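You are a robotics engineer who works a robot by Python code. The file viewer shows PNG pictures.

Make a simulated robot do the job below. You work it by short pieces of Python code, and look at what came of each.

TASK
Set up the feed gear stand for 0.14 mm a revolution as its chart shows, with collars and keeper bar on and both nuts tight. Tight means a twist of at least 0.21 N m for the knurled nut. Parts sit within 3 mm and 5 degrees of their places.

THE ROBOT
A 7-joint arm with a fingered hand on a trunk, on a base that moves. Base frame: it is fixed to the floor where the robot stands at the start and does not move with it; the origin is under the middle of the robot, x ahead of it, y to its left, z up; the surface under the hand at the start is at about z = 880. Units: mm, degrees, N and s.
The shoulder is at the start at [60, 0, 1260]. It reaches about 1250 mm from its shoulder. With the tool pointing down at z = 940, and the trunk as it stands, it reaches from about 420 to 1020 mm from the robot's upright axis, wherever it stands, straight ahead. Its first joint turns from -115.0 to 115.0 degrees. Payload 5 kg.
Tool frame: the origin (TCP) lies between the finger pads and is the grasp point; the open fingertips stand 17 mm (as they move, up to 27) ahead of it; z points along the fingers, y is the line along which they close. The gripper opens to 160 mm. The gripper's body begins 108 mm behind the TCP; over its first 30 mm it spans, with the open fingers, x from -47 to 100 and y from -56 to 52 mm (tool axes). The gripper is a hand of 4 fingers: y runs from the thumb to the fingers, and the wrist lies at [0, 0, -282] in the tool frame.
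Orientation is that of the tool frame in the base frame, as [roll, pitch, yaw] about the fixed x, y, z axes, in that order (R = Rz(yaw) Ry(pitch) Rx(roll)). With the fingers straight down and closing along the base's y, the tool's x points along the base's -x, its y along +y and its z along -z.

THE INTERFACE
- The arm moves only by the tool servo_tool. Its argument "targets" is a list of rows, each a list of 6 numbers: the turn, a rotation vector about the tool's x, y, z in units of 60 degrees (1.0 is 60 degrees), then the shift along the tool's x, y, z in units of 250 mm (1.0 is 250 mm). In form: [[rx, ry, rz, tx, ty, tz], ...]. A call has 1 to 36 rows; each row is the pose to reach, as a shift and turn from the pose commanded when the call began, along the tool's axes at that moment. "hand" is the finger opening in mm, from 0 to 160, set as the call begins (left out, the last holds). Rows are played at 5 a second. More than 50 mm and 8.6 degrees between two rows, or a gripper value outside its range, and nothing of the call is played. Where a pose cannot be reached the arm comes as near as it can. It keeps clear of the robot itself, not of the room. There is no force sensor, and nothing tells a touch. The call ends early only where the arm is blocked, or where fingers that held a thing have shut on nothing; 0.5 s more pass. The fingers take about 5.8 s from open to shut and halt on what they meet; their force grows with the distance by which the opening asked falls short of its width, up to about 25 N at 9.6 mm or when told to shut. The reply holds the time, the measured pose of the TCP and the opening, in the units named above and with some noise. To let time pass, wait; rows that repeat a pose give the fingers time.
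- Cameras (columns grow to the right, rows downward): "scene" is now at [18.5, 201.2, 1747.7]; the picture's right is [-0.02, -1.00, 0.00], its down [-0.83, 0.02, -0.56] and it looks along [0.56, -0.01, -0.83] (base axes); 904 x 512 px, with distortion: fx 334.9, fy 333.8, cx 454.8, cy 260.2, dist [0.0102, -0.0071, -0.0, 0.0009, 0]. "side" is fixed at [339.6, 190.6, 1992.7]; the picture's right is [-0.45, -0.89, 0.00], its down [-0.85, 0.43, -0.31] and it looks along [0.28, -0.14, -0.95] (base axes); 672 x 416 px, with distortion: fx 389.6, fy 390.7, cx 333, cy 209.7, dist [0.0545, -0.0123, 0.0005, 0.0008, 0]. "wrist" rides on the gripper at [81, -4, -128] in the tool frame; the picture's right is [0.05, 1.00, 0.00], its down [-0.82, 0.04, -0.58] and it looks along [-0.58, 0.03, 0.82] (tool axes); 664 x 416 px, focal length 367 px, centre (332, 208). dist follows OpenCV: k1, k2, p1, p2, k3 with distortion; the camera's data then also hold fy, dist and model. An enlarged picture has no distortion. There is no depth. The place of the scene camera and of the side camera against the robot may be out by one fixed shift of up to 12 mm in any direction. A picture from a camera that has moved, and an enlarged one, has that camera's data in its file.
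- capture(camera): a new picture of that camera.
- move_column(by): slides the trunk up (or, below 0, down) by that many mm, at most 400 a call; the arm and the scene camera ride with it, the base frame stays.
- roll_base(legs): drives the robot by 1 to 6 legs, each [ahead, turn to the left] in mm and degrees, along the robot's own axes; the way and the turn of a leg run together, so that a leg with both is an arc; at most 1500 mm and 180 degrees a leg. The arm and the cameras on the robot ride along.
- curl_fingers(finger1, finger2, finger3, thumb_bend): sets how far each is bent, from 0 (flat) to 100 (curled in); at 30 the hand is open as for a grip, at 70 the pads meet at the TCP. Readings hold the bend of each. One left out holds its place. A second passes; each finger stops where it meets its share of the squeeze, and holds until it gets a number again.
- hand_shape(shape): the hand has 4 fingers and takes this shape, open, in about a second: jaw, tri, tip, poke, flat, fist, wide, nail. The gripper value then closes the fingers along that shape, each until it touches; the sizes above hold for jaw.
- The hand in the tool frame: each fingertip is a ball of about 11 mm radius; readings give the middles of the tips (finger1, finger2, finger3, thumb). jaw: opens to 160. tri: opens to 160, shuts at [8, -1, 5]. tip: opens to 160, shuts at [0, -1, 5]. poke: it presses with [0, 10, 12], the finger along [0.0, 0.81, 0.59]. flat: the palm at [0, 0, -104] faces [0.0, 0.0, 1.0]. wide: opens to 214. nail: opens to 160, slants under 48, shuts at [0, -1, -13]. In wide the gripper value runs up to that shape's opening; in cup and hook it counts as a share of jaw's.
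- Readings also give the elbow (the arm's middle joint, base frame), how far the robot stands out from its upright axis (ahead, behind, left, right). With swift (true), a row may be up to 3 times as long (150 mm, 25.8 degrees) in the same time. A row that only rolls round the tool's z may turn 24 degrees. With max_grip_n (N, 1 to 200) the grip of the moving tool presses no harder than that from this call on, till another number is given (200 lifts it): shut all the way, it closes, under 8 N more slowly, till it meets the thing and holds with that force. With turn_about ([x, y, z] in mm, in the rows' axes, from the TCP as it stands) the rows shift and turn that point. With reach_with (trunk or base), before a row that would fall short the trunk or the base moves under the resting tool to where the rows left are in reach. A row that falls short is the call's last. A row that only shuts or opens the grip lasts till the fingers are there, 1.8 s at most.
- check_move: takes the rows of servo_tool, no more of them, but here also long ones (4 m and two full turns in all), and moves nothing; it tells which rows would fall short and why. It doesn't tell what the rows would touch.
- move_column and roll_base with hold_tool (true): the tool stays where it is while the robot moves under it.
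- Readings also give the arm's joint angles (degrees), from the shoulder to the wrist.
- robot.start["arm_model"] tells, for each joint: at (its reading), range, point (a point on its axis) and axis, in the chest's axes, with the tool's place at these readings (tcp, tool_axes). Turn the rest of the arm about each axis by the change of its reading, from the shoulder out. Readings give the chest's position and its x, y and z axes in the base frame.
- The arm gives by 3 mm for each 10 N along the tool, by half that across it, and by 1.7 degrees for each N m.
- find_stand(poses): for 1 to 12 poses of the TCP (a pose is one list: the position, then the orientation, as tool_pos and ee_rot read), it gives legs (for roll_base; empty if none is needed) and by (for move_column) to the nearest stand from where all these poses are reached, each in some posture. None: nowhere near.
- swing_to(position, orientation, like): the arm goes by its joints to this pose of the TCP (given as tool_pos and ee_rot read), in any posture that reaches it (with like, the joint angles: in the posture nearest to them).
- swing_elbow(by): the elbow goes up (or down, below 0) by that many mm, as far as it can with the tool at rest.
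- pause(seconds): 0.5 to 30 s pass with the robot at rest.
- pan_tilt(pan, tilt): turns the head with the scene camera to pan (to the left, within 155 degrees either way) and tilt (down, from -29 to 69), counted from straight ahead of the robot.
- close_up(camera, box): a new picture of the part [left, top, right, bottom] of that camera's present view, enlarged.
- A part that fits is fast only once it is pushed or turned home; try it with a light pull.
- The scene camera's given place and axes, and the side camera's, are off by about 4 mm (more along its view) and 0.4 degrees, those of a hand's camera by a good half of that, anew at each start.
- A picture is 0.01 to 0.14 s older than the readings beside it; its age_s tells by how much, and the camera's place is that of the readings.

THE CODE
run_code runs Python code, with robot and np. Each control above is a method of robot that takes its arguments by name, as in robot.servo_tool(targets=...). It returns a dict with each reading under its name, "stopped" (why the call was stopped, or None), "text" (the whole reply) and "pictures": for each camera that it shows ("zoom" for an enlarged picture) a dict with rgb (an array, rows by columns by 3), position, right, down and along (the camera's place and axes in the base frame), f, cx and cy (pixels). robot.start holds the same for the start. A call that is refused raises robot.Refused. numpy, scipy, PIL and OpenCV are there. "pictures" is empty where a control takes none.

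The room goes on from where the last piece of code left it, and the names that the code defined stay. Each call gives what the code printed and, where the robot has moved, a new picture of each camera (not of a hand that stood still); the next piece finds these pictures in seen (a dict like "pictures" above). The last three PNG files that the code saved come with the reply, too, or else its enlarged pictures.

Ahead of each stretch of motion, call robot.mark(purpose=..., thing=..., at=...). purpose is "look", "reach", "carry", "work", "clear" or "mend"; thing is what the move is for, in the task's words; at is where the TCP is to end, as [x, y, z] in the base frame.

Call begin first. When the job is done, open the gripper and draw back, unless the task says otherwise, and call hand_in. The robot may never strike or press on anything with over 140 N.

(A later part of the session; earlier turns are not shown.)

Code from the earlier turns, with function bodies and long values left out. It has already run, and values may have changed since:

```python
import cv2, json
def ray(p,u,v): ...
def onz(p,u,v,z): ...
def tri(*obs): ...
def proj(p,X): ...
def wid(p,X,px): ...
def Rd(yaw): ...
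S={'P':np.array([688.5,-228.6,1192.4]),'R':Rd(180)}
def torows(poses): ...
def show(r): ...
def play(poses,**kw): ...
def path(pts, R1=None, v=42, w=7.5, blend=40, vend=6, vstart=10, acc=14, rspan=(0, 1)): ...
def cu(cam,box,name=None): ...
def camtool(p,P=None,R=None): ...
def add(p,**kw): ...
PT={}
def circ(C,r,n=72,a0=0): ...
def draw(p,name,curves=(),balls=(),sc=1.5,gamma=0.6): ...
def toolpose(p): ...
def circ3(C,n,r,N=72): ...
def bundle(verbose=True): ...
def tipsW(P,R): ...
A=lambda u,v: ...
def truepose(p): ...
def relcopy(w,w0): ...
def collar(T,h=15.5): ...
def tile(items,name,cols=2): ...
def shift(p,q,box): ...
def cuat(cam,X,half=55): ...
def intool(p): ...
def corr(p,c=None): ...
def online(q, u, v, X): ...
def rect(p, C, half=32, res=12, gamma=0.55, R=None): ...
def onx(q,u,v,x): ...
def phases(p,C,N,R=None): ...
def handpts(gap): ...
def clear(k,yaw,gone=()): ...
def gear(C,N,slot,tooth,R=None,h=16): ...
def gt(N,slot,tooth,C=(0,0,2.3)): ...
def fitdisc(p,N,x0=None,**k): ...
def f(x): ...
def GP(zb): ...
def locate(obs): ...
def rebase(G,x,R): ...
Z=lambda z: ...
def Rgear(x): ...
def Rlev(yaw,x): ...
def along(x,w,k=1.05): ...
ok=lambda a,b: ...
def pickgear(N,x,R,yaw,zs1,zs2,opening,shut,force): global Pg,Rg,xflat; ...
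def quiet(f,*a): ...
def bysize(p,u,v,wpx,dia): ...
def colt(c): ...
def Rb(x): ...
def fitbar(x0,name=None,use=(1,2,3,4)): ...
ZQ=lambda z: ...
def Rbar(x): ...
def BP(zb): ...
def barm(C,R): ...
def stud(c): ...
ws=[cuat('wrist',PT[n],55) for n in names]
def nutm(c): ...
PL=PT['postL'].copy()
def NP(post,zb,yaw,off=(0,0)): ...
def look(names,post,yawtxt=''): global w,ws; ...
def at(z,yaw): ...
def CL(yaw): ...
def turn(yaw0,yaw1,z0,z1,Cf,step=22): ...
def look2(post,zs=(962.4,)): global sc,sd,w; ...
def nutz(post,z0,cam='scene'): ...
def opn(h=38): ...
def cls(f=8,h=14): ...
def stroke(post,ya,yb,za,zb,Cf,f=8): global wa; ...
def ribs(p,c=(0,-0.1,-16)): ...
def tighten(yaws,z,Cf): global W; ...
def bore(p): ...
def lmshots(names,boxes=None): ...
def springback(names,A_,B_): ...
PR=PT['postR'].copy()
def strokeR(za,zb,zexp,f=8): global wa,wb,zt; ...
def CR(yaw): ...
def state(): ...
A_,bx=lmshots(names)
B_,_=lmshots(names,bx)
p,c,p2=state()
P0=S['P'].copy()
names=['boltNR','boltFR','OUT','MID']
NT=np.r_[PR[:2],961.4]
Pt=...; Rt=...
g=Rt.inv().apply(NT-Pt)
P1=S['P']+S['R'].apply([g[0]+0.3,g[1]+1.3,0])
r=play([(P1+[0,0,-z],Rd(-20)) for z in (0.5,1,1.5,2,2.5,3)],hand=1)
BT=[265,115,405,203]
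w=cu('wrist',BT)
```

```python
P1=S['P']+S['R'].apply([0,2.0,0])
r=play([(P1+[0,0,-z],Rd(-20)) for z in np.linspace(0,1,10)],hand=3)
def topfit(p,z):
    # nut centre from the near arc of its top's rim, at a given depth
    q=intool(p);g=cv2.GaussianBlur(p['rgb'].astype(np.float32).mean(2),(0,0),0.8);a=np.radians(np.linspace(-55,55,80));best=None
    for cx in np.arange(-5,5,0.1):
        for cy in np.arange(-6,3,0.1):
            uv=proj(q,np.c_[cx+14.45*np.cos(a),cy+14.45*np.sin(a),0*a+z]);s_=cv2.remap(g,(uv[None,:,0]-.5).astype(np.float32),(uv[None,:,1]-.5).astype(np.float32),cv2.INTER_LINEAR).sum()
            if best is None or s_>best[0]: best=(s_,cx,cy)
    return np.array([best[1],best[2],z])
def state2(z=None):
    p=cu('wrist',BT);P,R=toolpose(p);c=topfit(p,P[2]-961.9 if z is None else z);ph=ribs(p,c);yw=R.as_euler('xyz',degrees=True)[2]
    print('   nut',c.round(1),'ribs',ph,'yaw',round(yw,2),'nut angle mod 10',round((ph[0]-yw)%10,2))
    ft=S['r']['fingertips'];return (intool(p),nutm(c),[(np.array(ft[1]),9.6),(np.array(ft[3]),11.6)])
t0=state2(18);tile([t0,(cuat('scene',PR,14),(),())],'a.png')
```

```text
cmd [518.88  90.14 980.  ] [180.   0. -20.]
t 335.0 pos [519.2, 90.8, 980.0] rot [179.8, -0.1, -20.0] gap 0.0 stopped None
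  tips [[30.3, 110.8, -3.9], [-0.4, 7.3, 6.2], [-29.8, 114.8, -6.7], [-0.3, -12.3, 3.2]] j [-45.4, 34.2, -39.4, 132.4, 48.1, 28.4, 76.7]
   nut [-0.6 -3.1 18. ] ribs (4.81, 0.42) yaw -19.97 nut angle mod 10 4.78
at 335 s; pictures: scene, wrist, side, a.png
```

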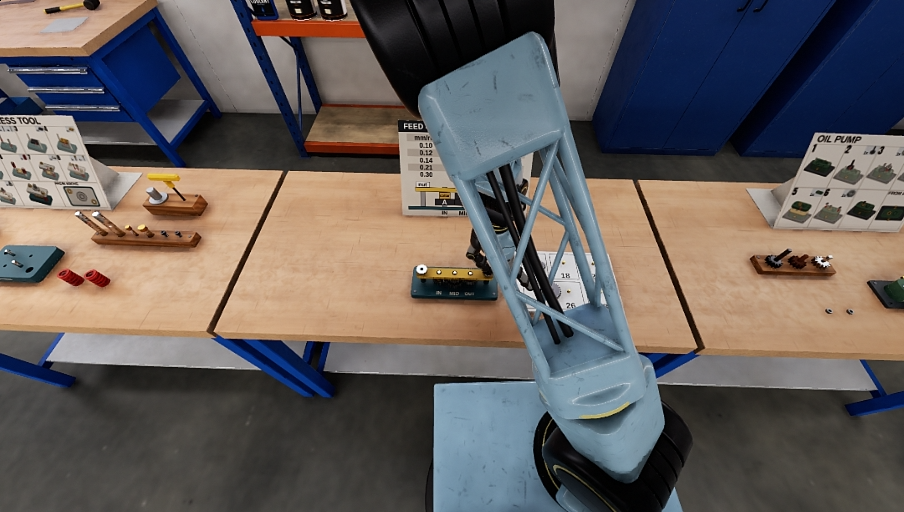

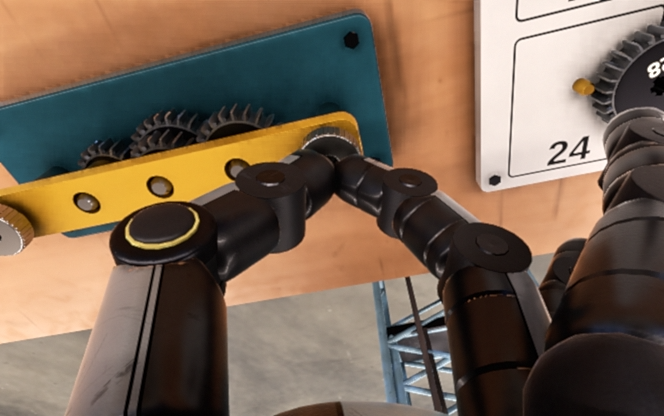

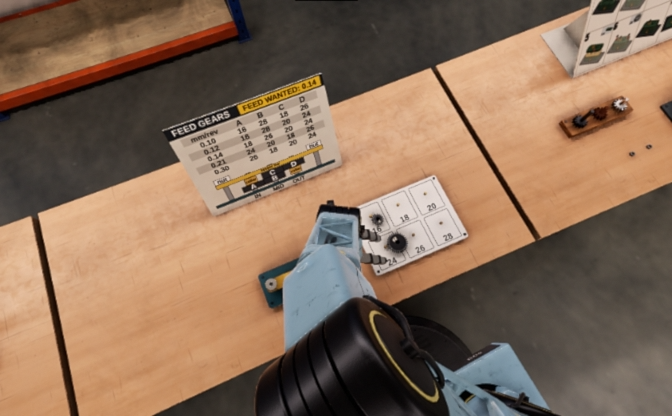

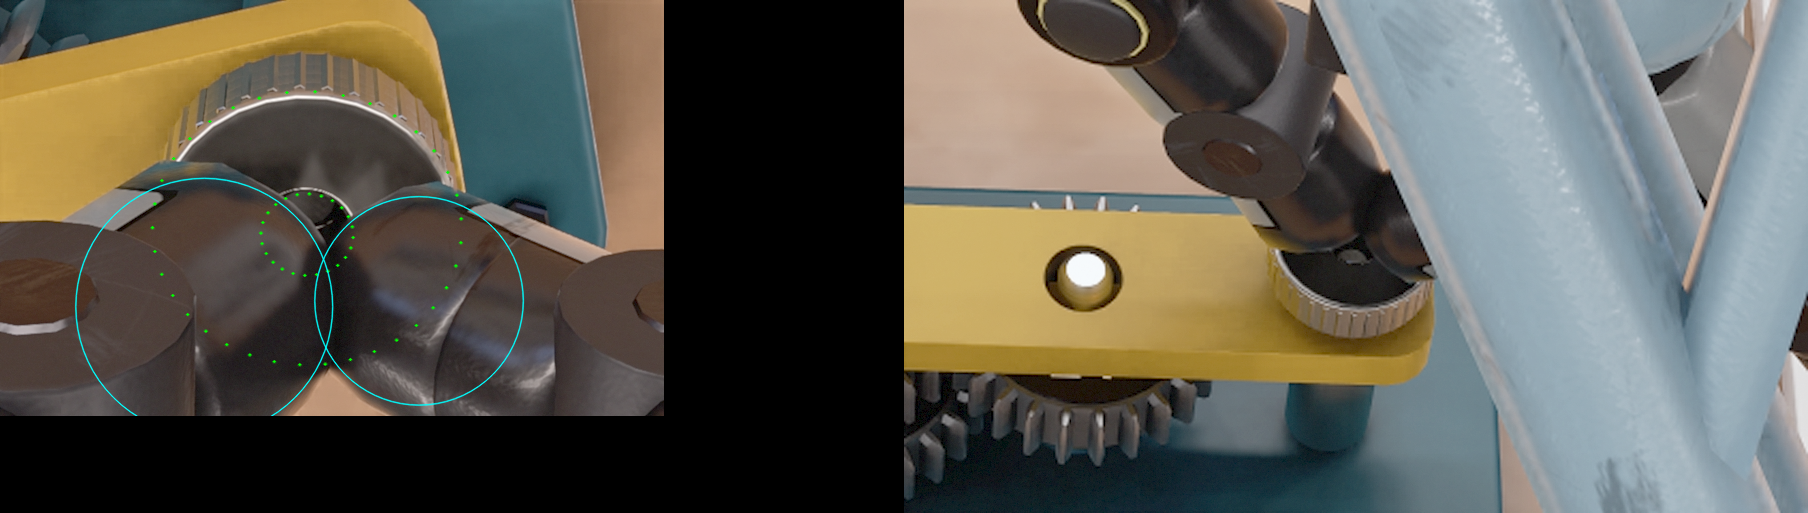

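```python
P1=S['P']+S['R'].apply([0,-0.5,0])
r=play([(P1,Rd(-20))]*7,hand=4.2)
t0=state2(18);tile([t0,(cuat('scene',PR,14),(),())],'a.png')
```

```text
cmd [519.06  90.61 980.  ] [180.   0. -20.]
t 337.0 pos [519.1, 91.6, 980.7] rot [179.8, -0.1, -20.0] gap 4.3 stopped None
  tips [[30.3, 124.2, -15.2], [0.8, 12.6, 5.7], [-29.9, 124.3, -14.6], [-0.3, -14.9, 4.3]] j [-45.5, 34.2, -39.4, 132.4, 48.0, 28.4, 76.8]
   nut [-0.3 -2.  18. ] ribs (4.71, 0.4) yaw -19.89 nut angle mod 10 4.6
at 337 s; pictures: scene, wrist, side, a.png
```

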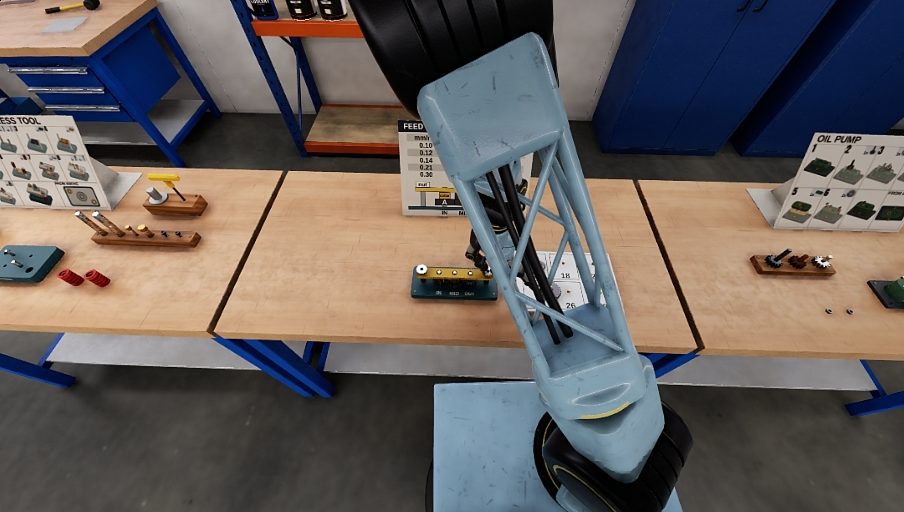

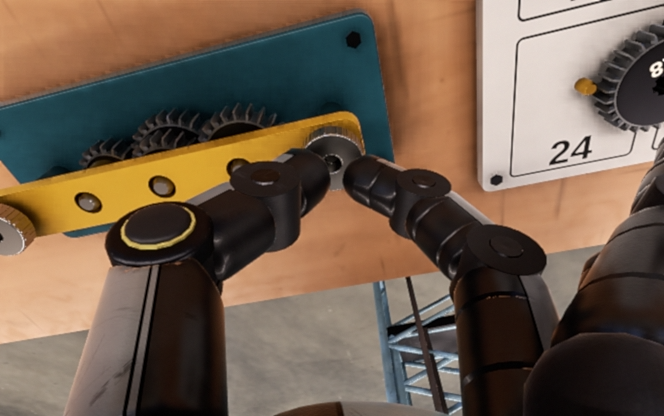

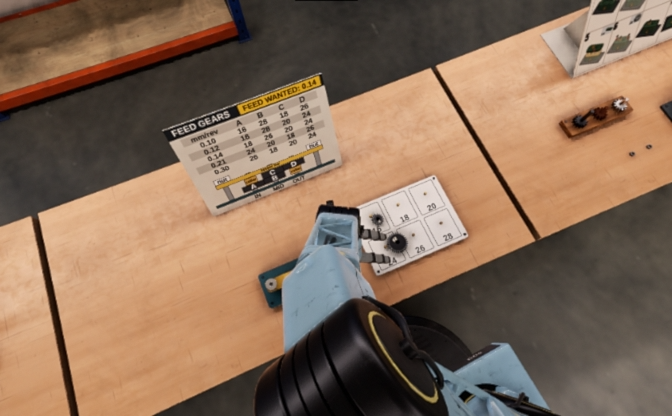

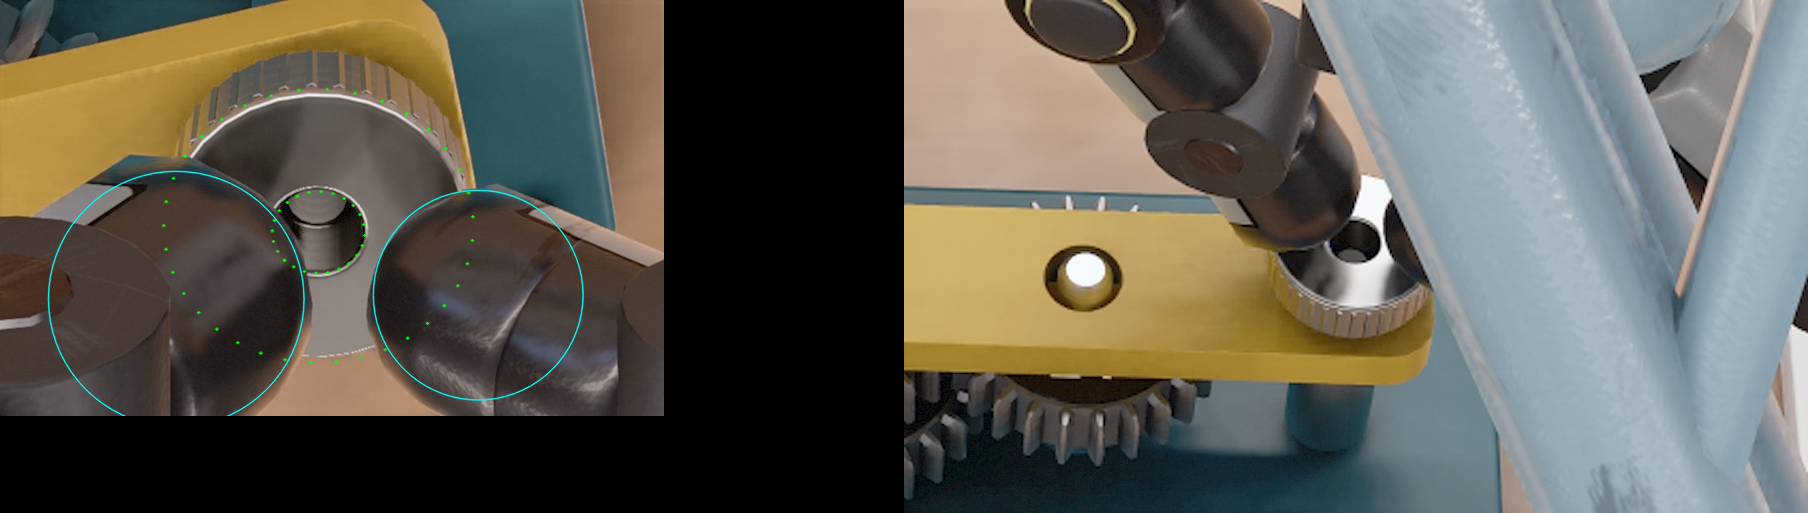

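```python
robot.mark(purpose='work',thing='second knurled nut',at=[519.3,91.4,974])
P1=S['P']+S['R'].apply([0,-0.8,0])
r=play([(np.r_[P1[:2],z],Rd(-20)) for z in (979,977,974,970,966,963)])
t1=state2();tile([t0,t1,(cuat('scene',PR,14),(),())],'a.png')
```

```text
cmd [519.33  91.36 963.  ] [180.   0. -20.]
t 338.7 pos [521.2, 95.5, 974.5] rot [-179.2, -0.2, -19.6] gap 9.0 stopped None
  tips [[30.1, 114.7, -5.7], [0.4, 5.9, 2.5], [-29.8, 113.8, -5.8], [-0.4, -11.7, 1.2]] j [-43.8, 34.5, -37.5, 132.3, 49.8, 27.6, 75.0]
   nut [-1.3  2.3 14.8] ribs (-3.96, 0.45) yaw -19.77 nut angle mod 10 5.81
at 339 s; pictures: scene, wrist, side, a.png
```

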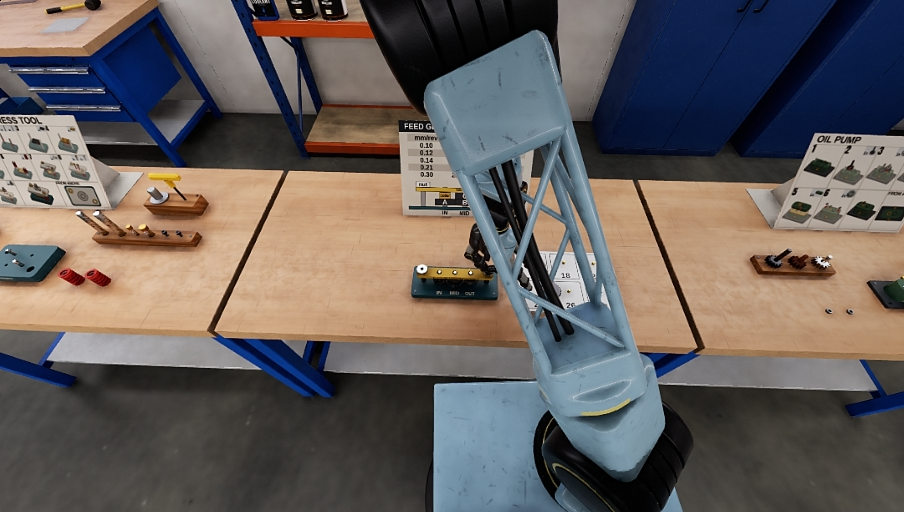

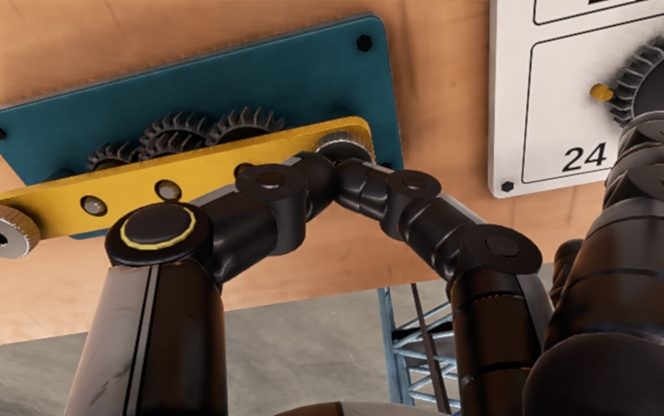

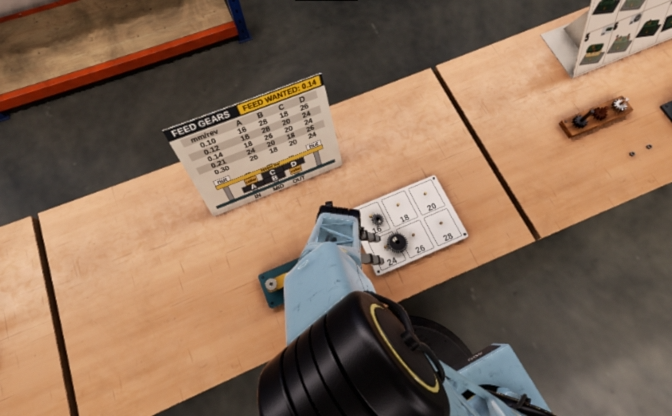

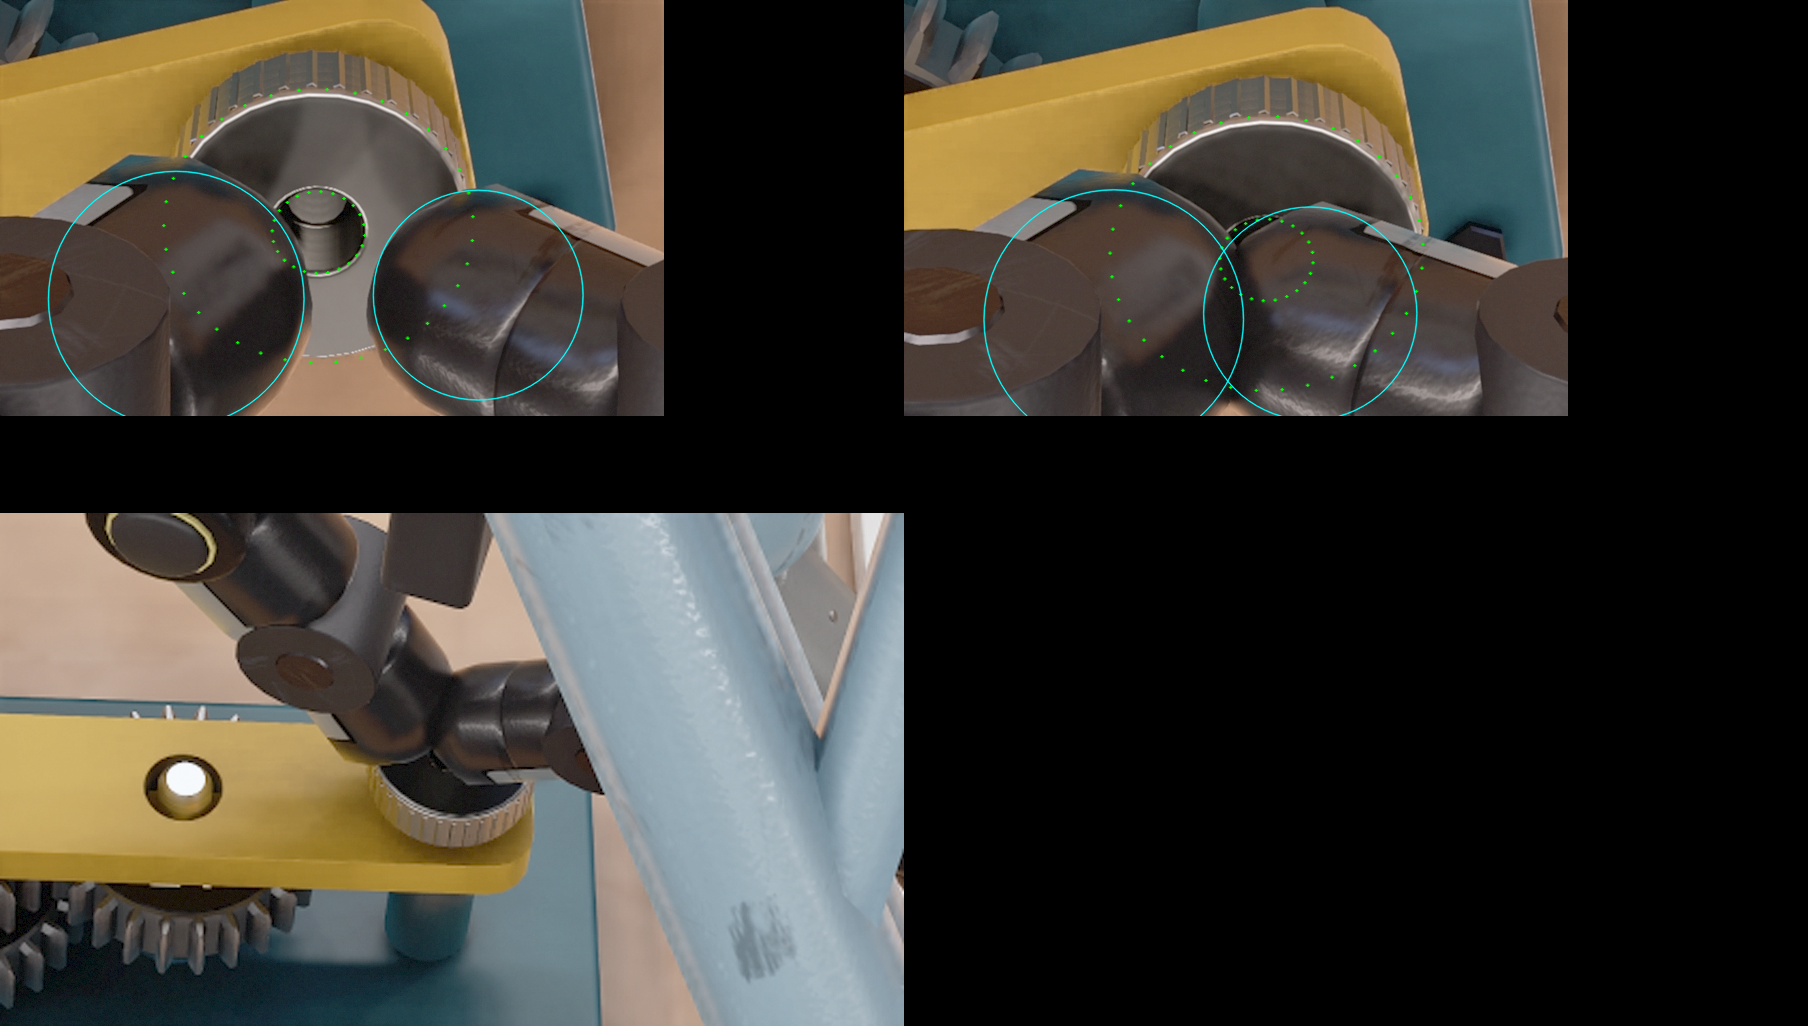

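```python
AX=S['P'][:2]+S['R'].apply([-0.3,-1.2,0])[:2]
def TW(yaw,z,off=(-0.3,-1.2)): return (np.r_[AX-Rd(yaw).apply([off[0],off[1],0])[:2],z],Rd(yaw))
r=play([TW(y,963) for y in (-22,-24,-26,-28)])
t2=state2(13.5);tile([t1,t2,(cuat('scene',PR,14),(),())],'a.png')
```

```text
cmd [519.16  91.39 963.  ] [180.   0. -28.]
t 340.0 pos [519.4, 96.1, 975.8] rot [-179.0, 0.3, -27.6] gap 9.0 stopped None
  tips [[30.0, 98.5, 2.4], [0.4, 5.9, 2.5], [-30.0, 94.6, 4.8], [-0.4, -11.7, 1.2]] j [-44.9, 35.0, -39.0, 132.3, 51.6, 28.7, 81.2]
   nut [ 0.8  2.2 13.5] ribs (-1.68, 0.41) yaw -27.73 nut angle mod 10 6.05
at 340 s; pictures: scene, wrist, side, a.png
```

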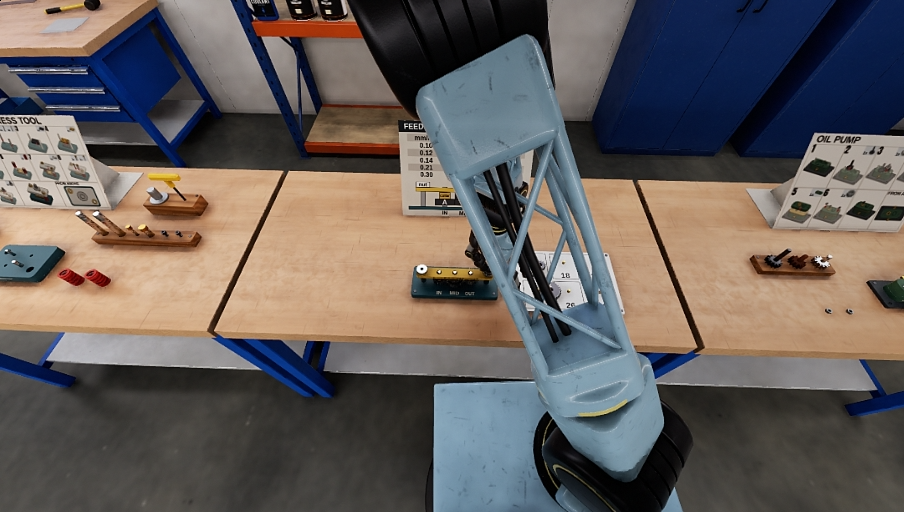

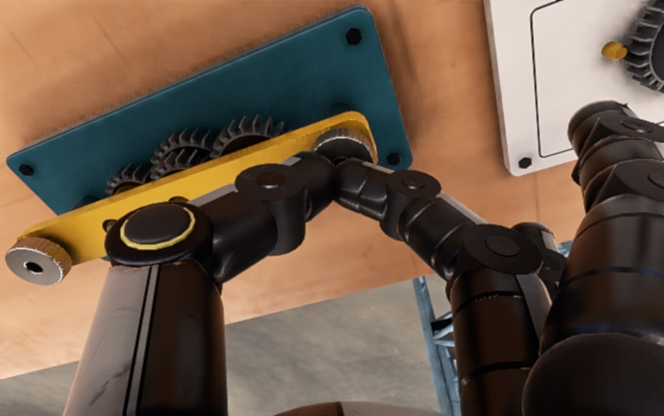

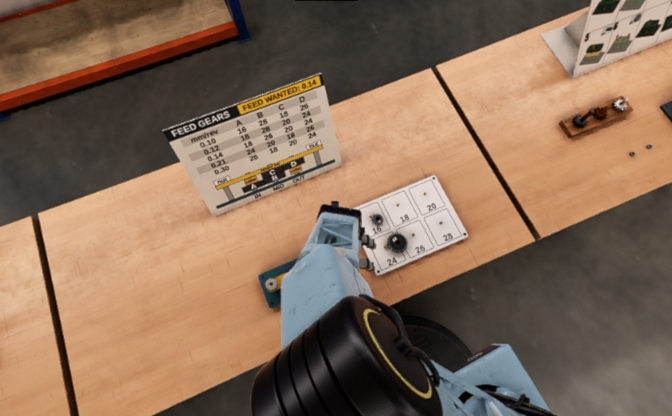

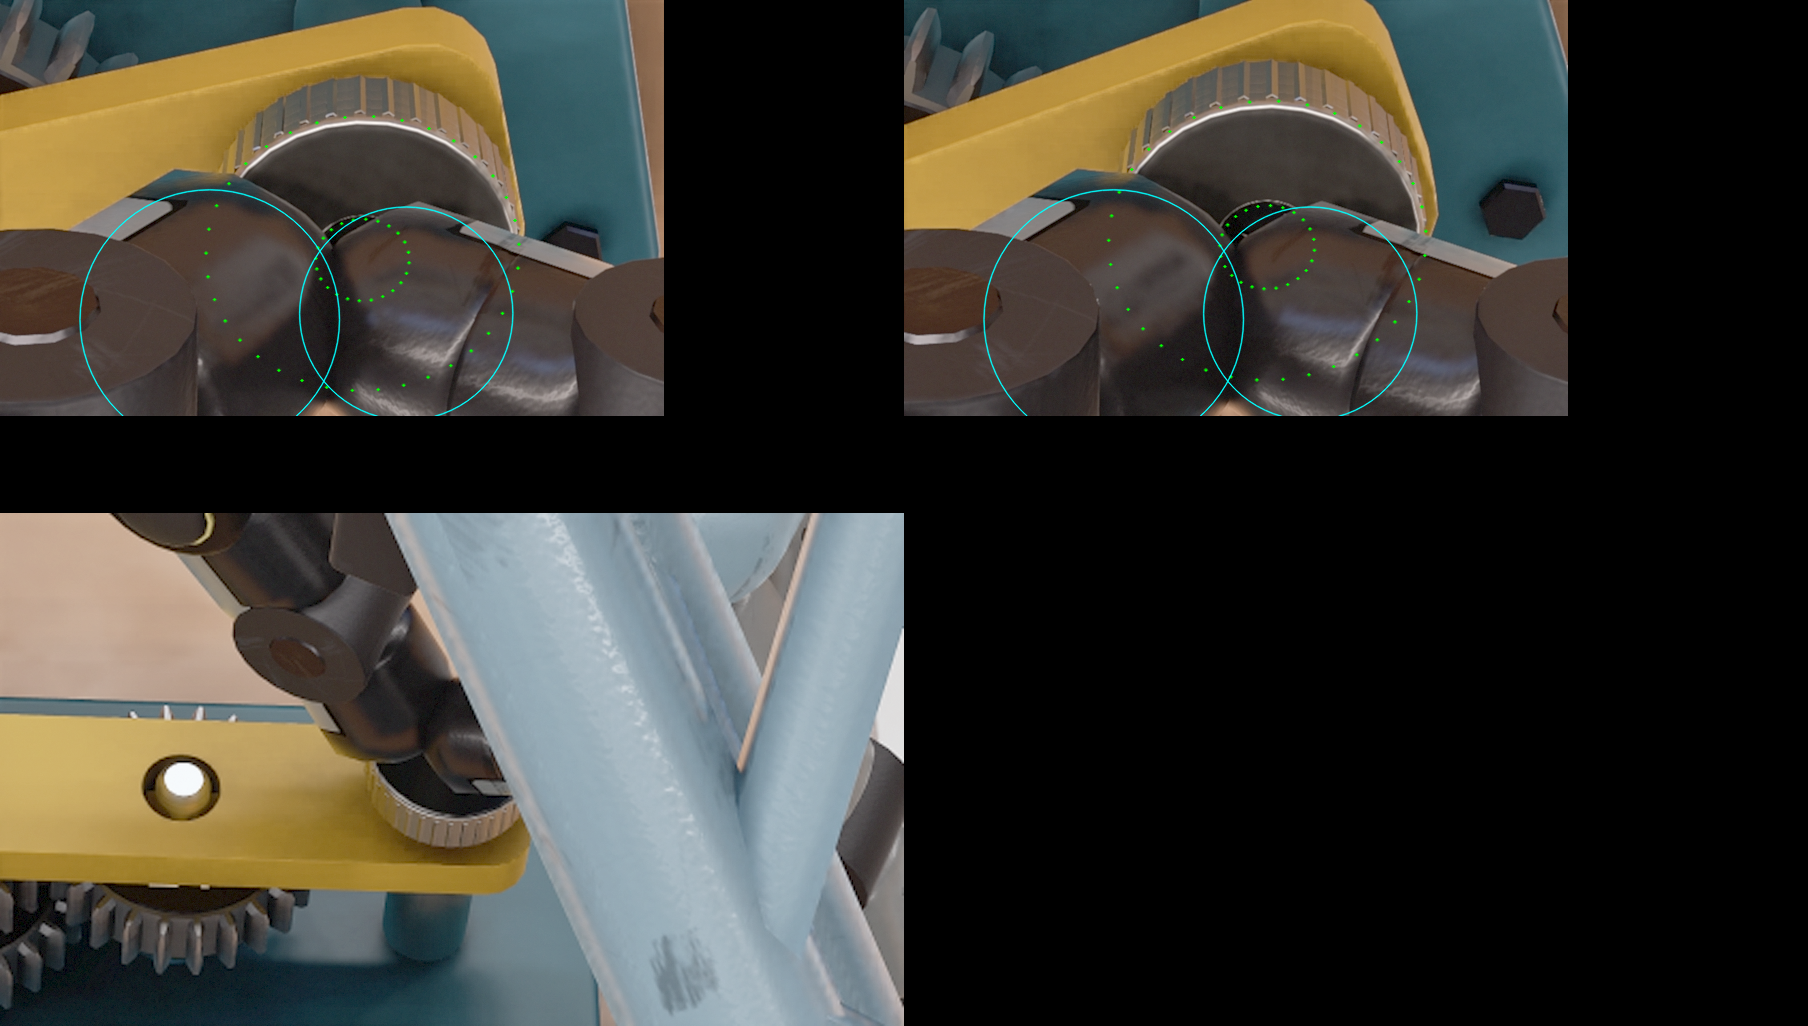

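```python
names=['boltNR','boltFR','boltFL','tNL']
A0,bx0=lmshots(names)
ys=[-29,-31,-33,-35,-37,-38.5,-39.3,-39.7,-40]
r=play([TW(y,max(959.5,963-1.2*(k+1)),(-0.3,min(0.3,-1.2+0.5*(k+1)))) for k,y in enumerate(ys)])
t3=state2(12.8);tile([t2,t3,(cuat('scene',PR,14),(),())],'a.png')
A1,bx1=lmshots(names)
tile([(a,[circ(PT[n],2.93,16),PT[n]],()) for a,n in zip(A0+A1,names*2)],'b.png',3)
```

```text
cmd [519.88  92.63 959.5 ] [180.   0. -40.]
t 341.9 pos [519.4, 97.5, 974.4] rot [-178.9, 0.5, -39.1] gap 10.0 stopped None
  tips [[30.0, 94.8, 5.8], [-0.1, 7.0, 2.0], [-30.0, 94.6, 4.8], [-0.1, -11.9, 1.7]] j [-46.6, 35.9, -41.1, 132.3, 54.2, 29.9, 90.3]
   nut [ 2.2  2.9 12.8] ribs (2.63, 0.5) yaw -39.1 nut angle mod 10 1.73
at 342 s; pictures: scene, wrist, side, a.png, b.png
```

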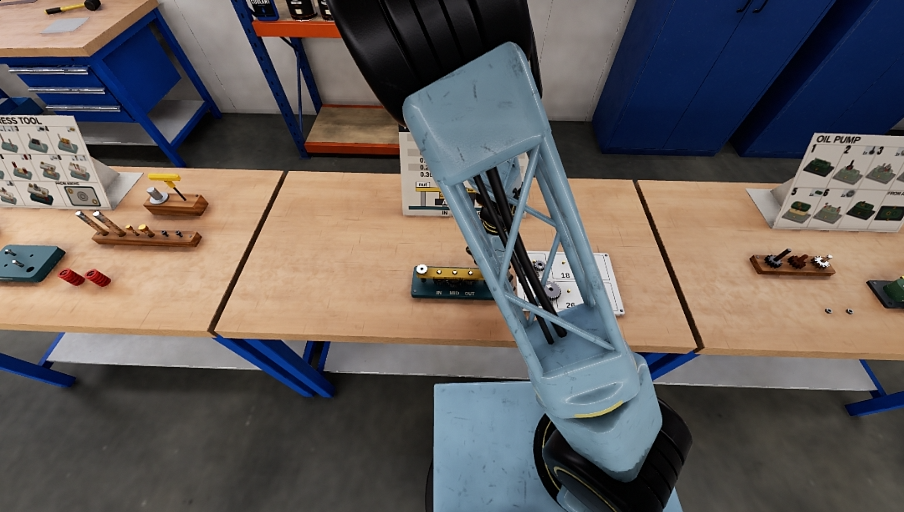

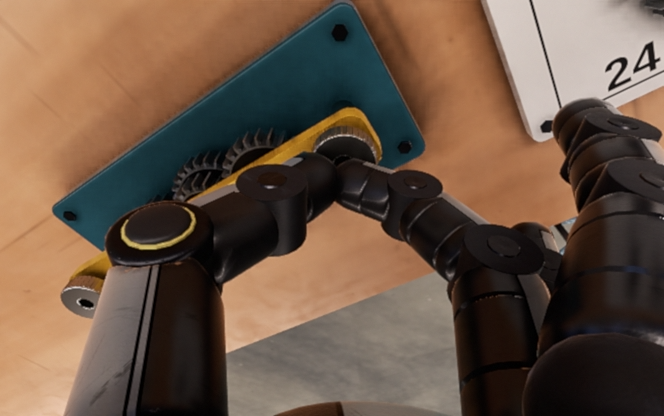

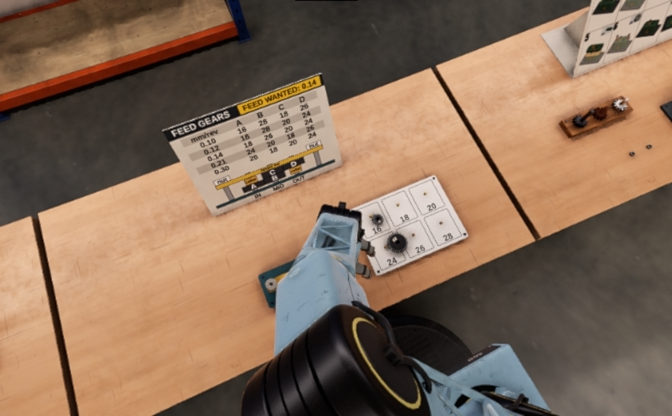

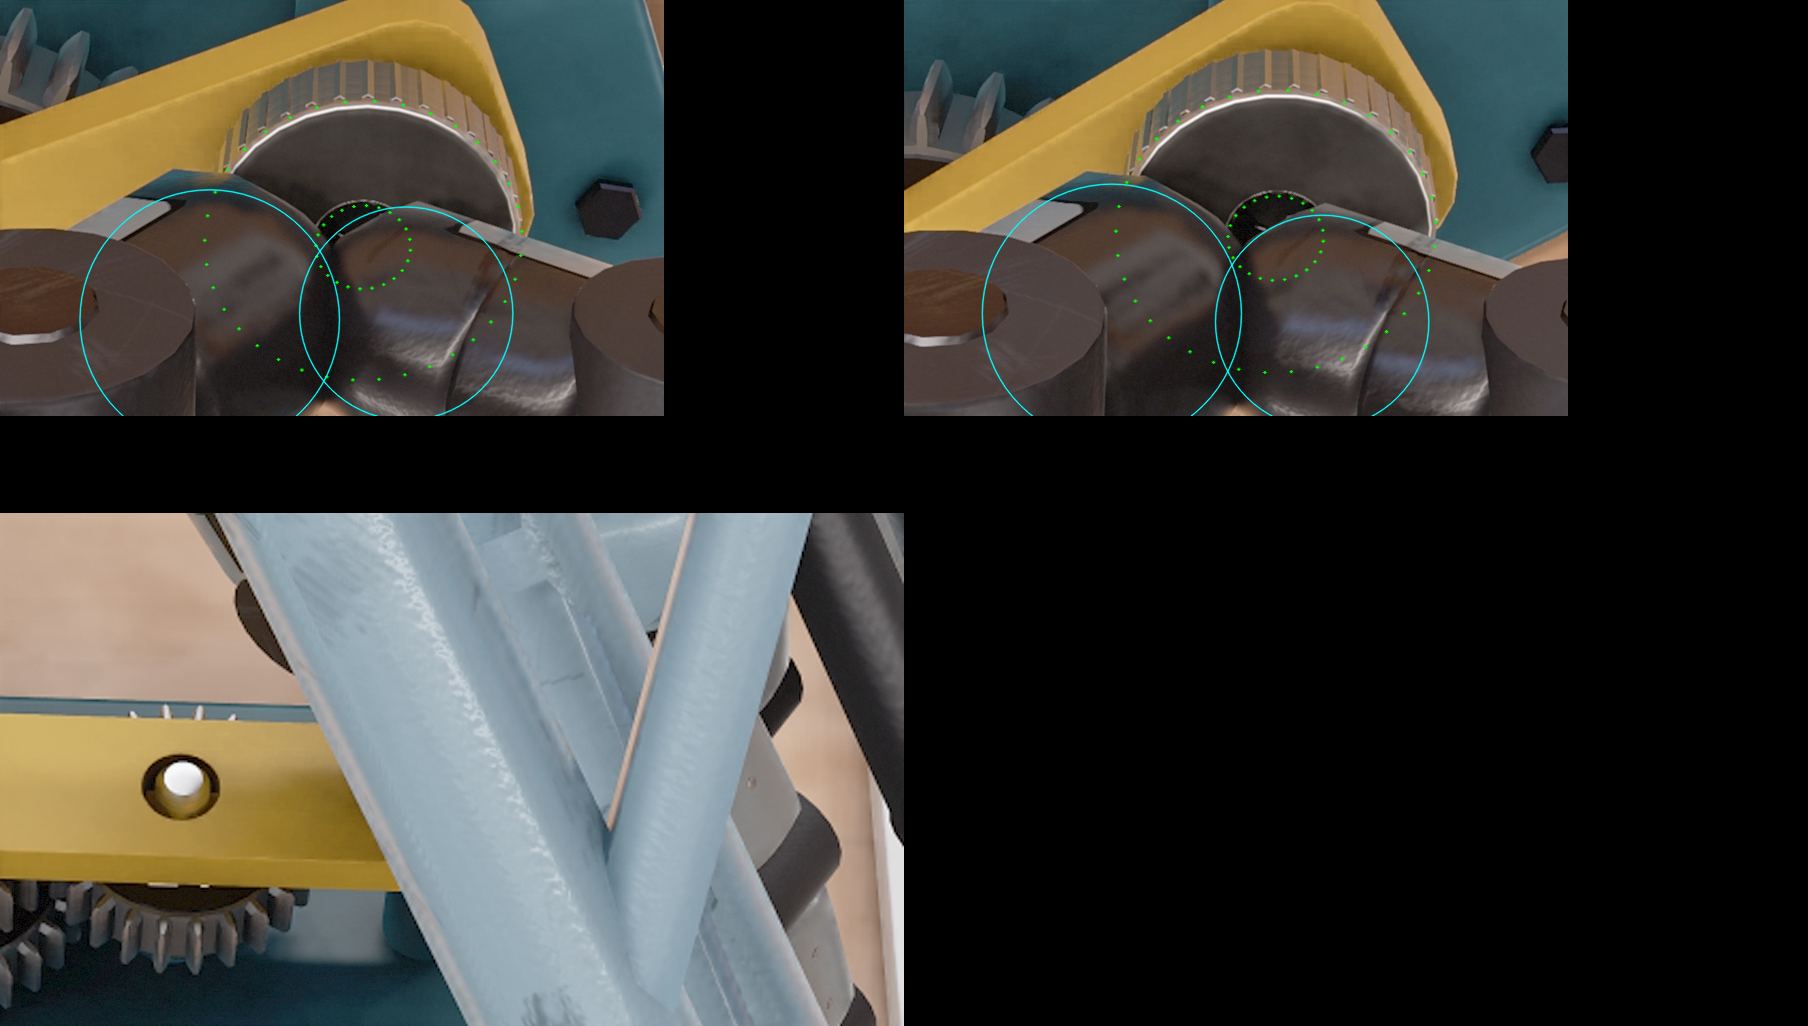

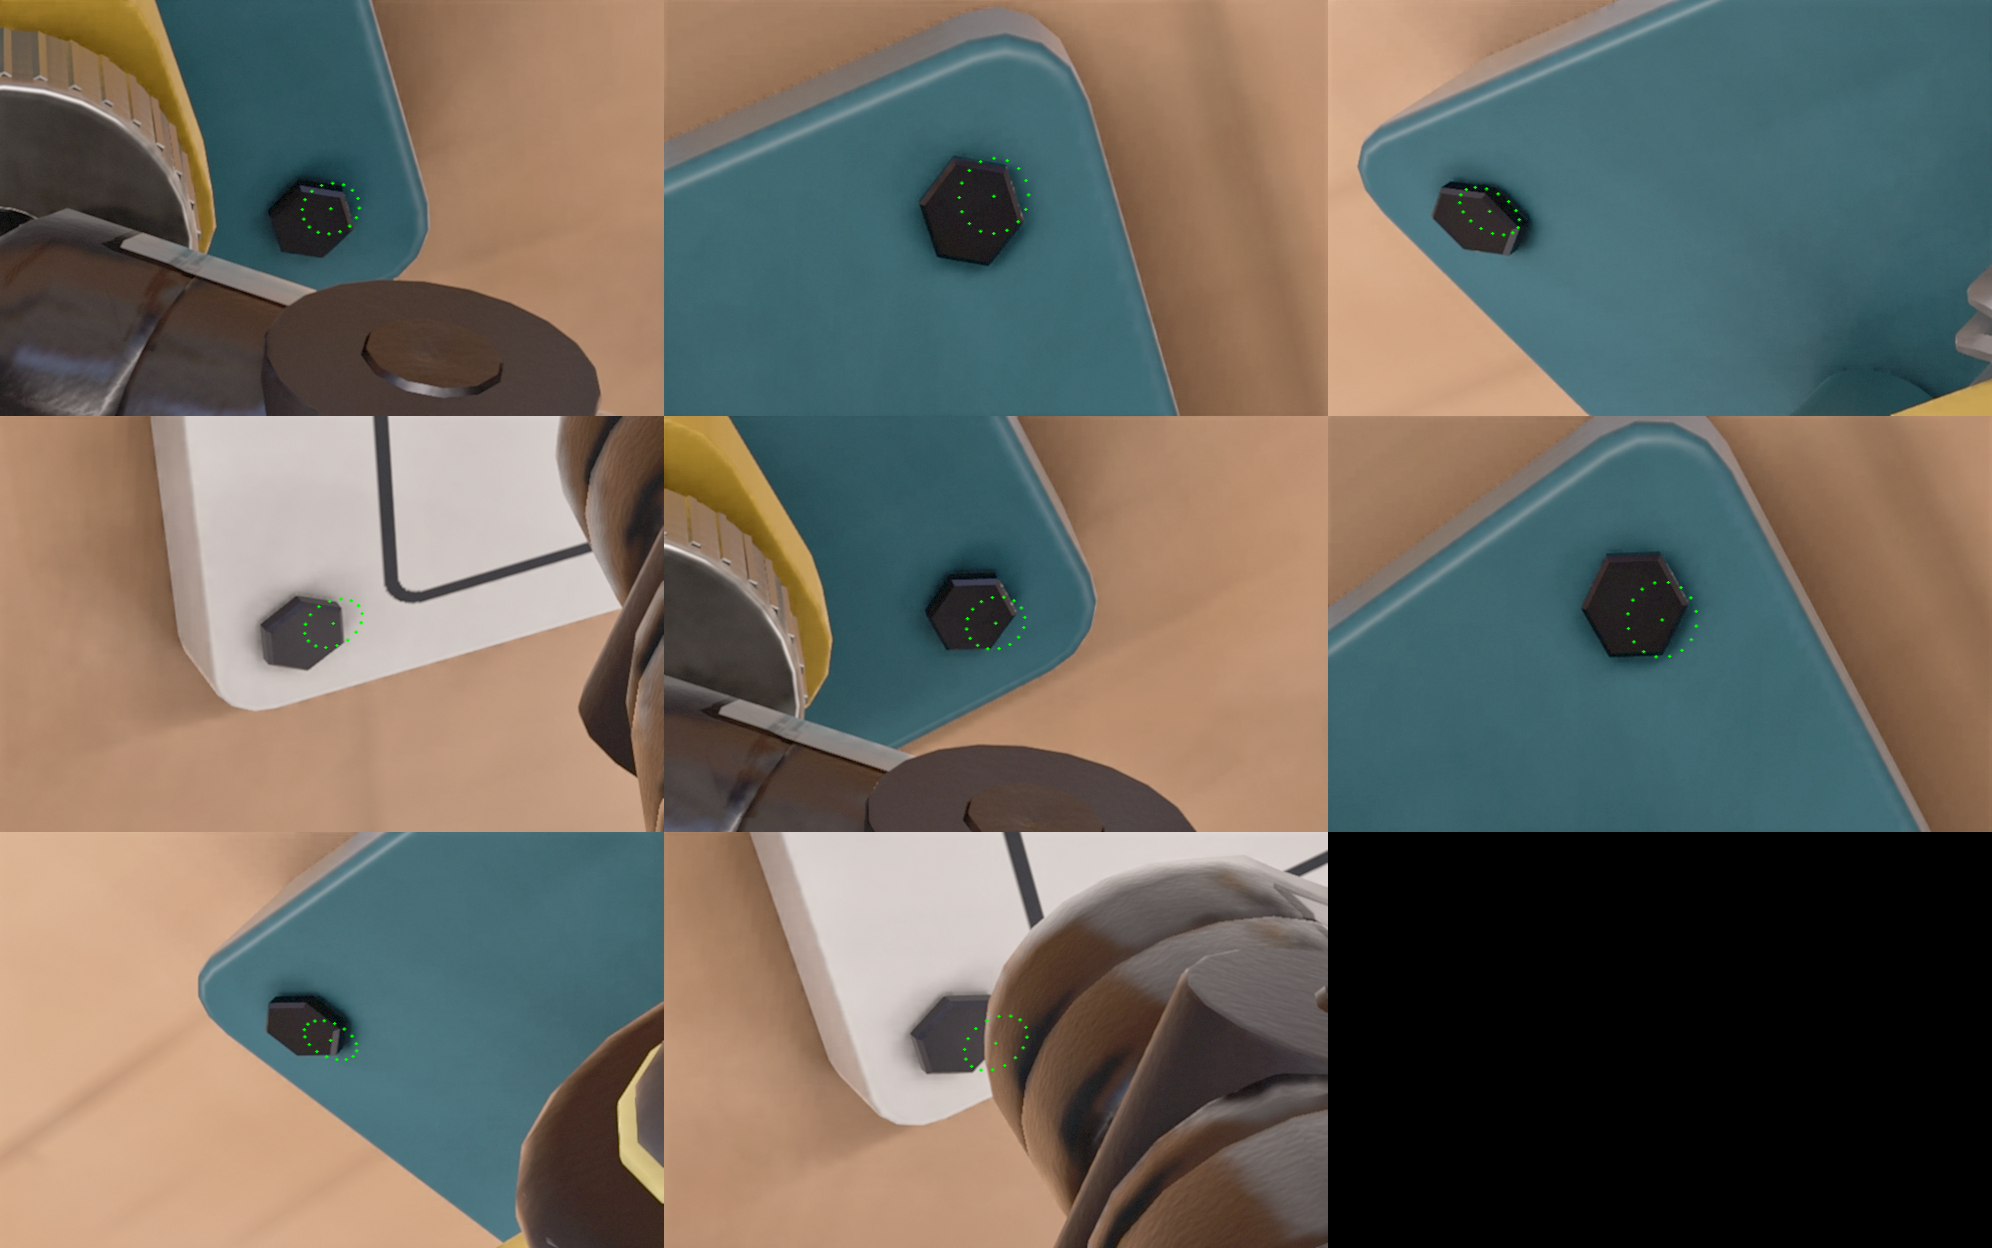

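```python
robot.mark(purpose='clear',thing='second knurled nut',at=[519.9,92.6,981])
P0=S['P'].copy()
r=play([(np.r_[P0[:2],z],Rd(-40)) for z in (963,968,973,977,980)])
B1,_=lmshots(names,bx1)
e=springback(names[:3],A1[:3],B1[:3])
t4=state2(18);tile([t3,t4],'a.png')
```

```text
cmd [519.88  92.63 980.  ] [180.   0. -40.]
t 343.4 pos [519.7, 93.6, 980.7] rot [-180.0, 0.2, -40.0] gap 5.4 stopped None
  tips [[29.4, 123.6, -13.7], [-0.4, 12.1, 5.9], [-30.6, 123.6, -14.2], [1.0, -13.5, 4.2]] j [-49.4, 36.2, -44.3, 132.2, 52.8, 31.4, 92.7]
boltNR [-61.5 -10.9] 0.98
boltFR [-68.8  23.3] 0.99
boltFL [ 4.  32.2] 1.0
tool moved: turn [-0.97  1.47  0.97] shift [ 1.73  3.53 -8.  ] rms 0.19
   nut [-0.2 -0.6 18. ] ribs (-0.61, 0.39) yaw -40.05 nut angle mod 10 9.44
at 343 s; pictures: scene, wrist, side, a.png
```

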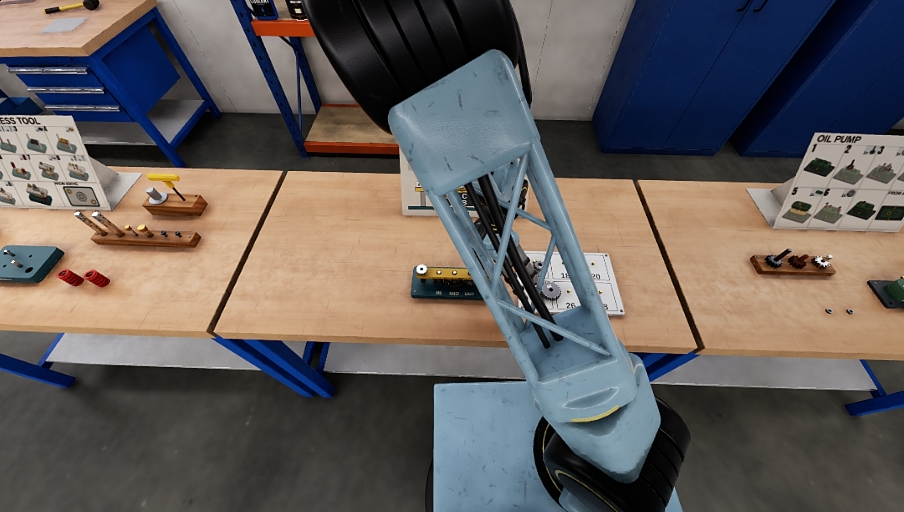

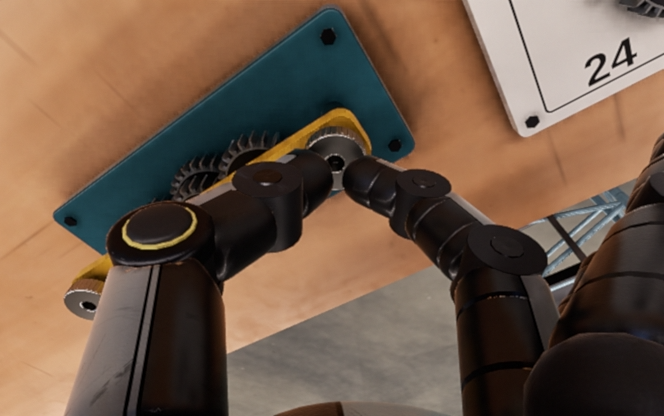

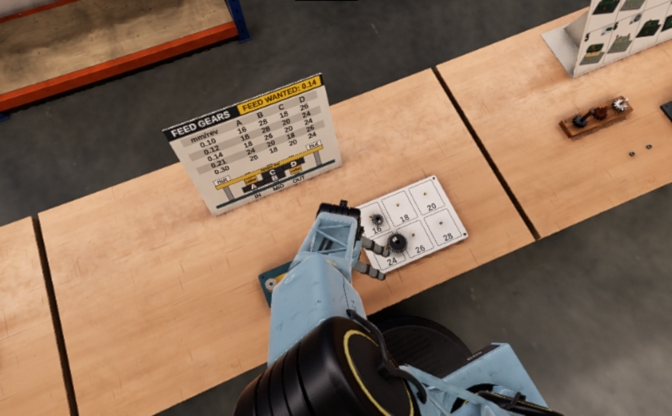

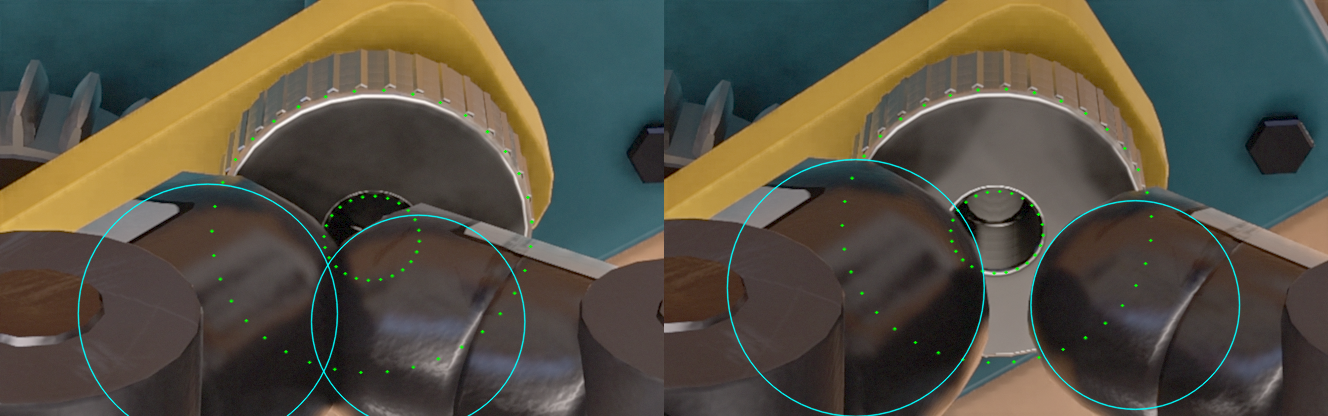

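```python
tg=PL[:2]+np.array([0.3,0.5])
robot.mark(purpose='reach',thing='first knurled nut',at=[tg[0],tg[1],978])
r=play(path([np.r_[S['P'][:2],994],np.r_[tg,994],np.r_[tg,981]],Rd(-20),v=30,blend=15,vstart=5,vend=3,acc=10),hand=1)
names=['boltFL','boltNL','IN','MID','boltFR'];look(names,PL)
t0=state2(19);tile([t0,(cuat('scene',PL,14),(),())],'a.png')
```

```text
cmd [531.39 276.39 981.  ] [180.   0. -20.]
t 345.9 pos [530.8, 278.9, 982.3] rot [180.0, 0.1, -20.2] gap 0.6 stopped None
  tips [[29.9, 110.6, -4.6], [0.6, 8.9, 6.2], [-30.1, 110.3, -4.0], [0.3, -11.0, 2.8]] j [-63.9, 40.0, -40.9, 121.4, 46.4, 35.6, 100.0]
[array([329.9, 209.6]), array([330.5, 208.9]), array([331.8, 207.6]), array([334.3, 210.2]), array([1197.5, -384.7])]
   nut [ 0.3  0.1 19. ] ribs (0.91, 0.33) yaw -20.3 nut angle mod 10 1.21
at 346 s; pictures: scene, wrist, side, b.png, a.png
```

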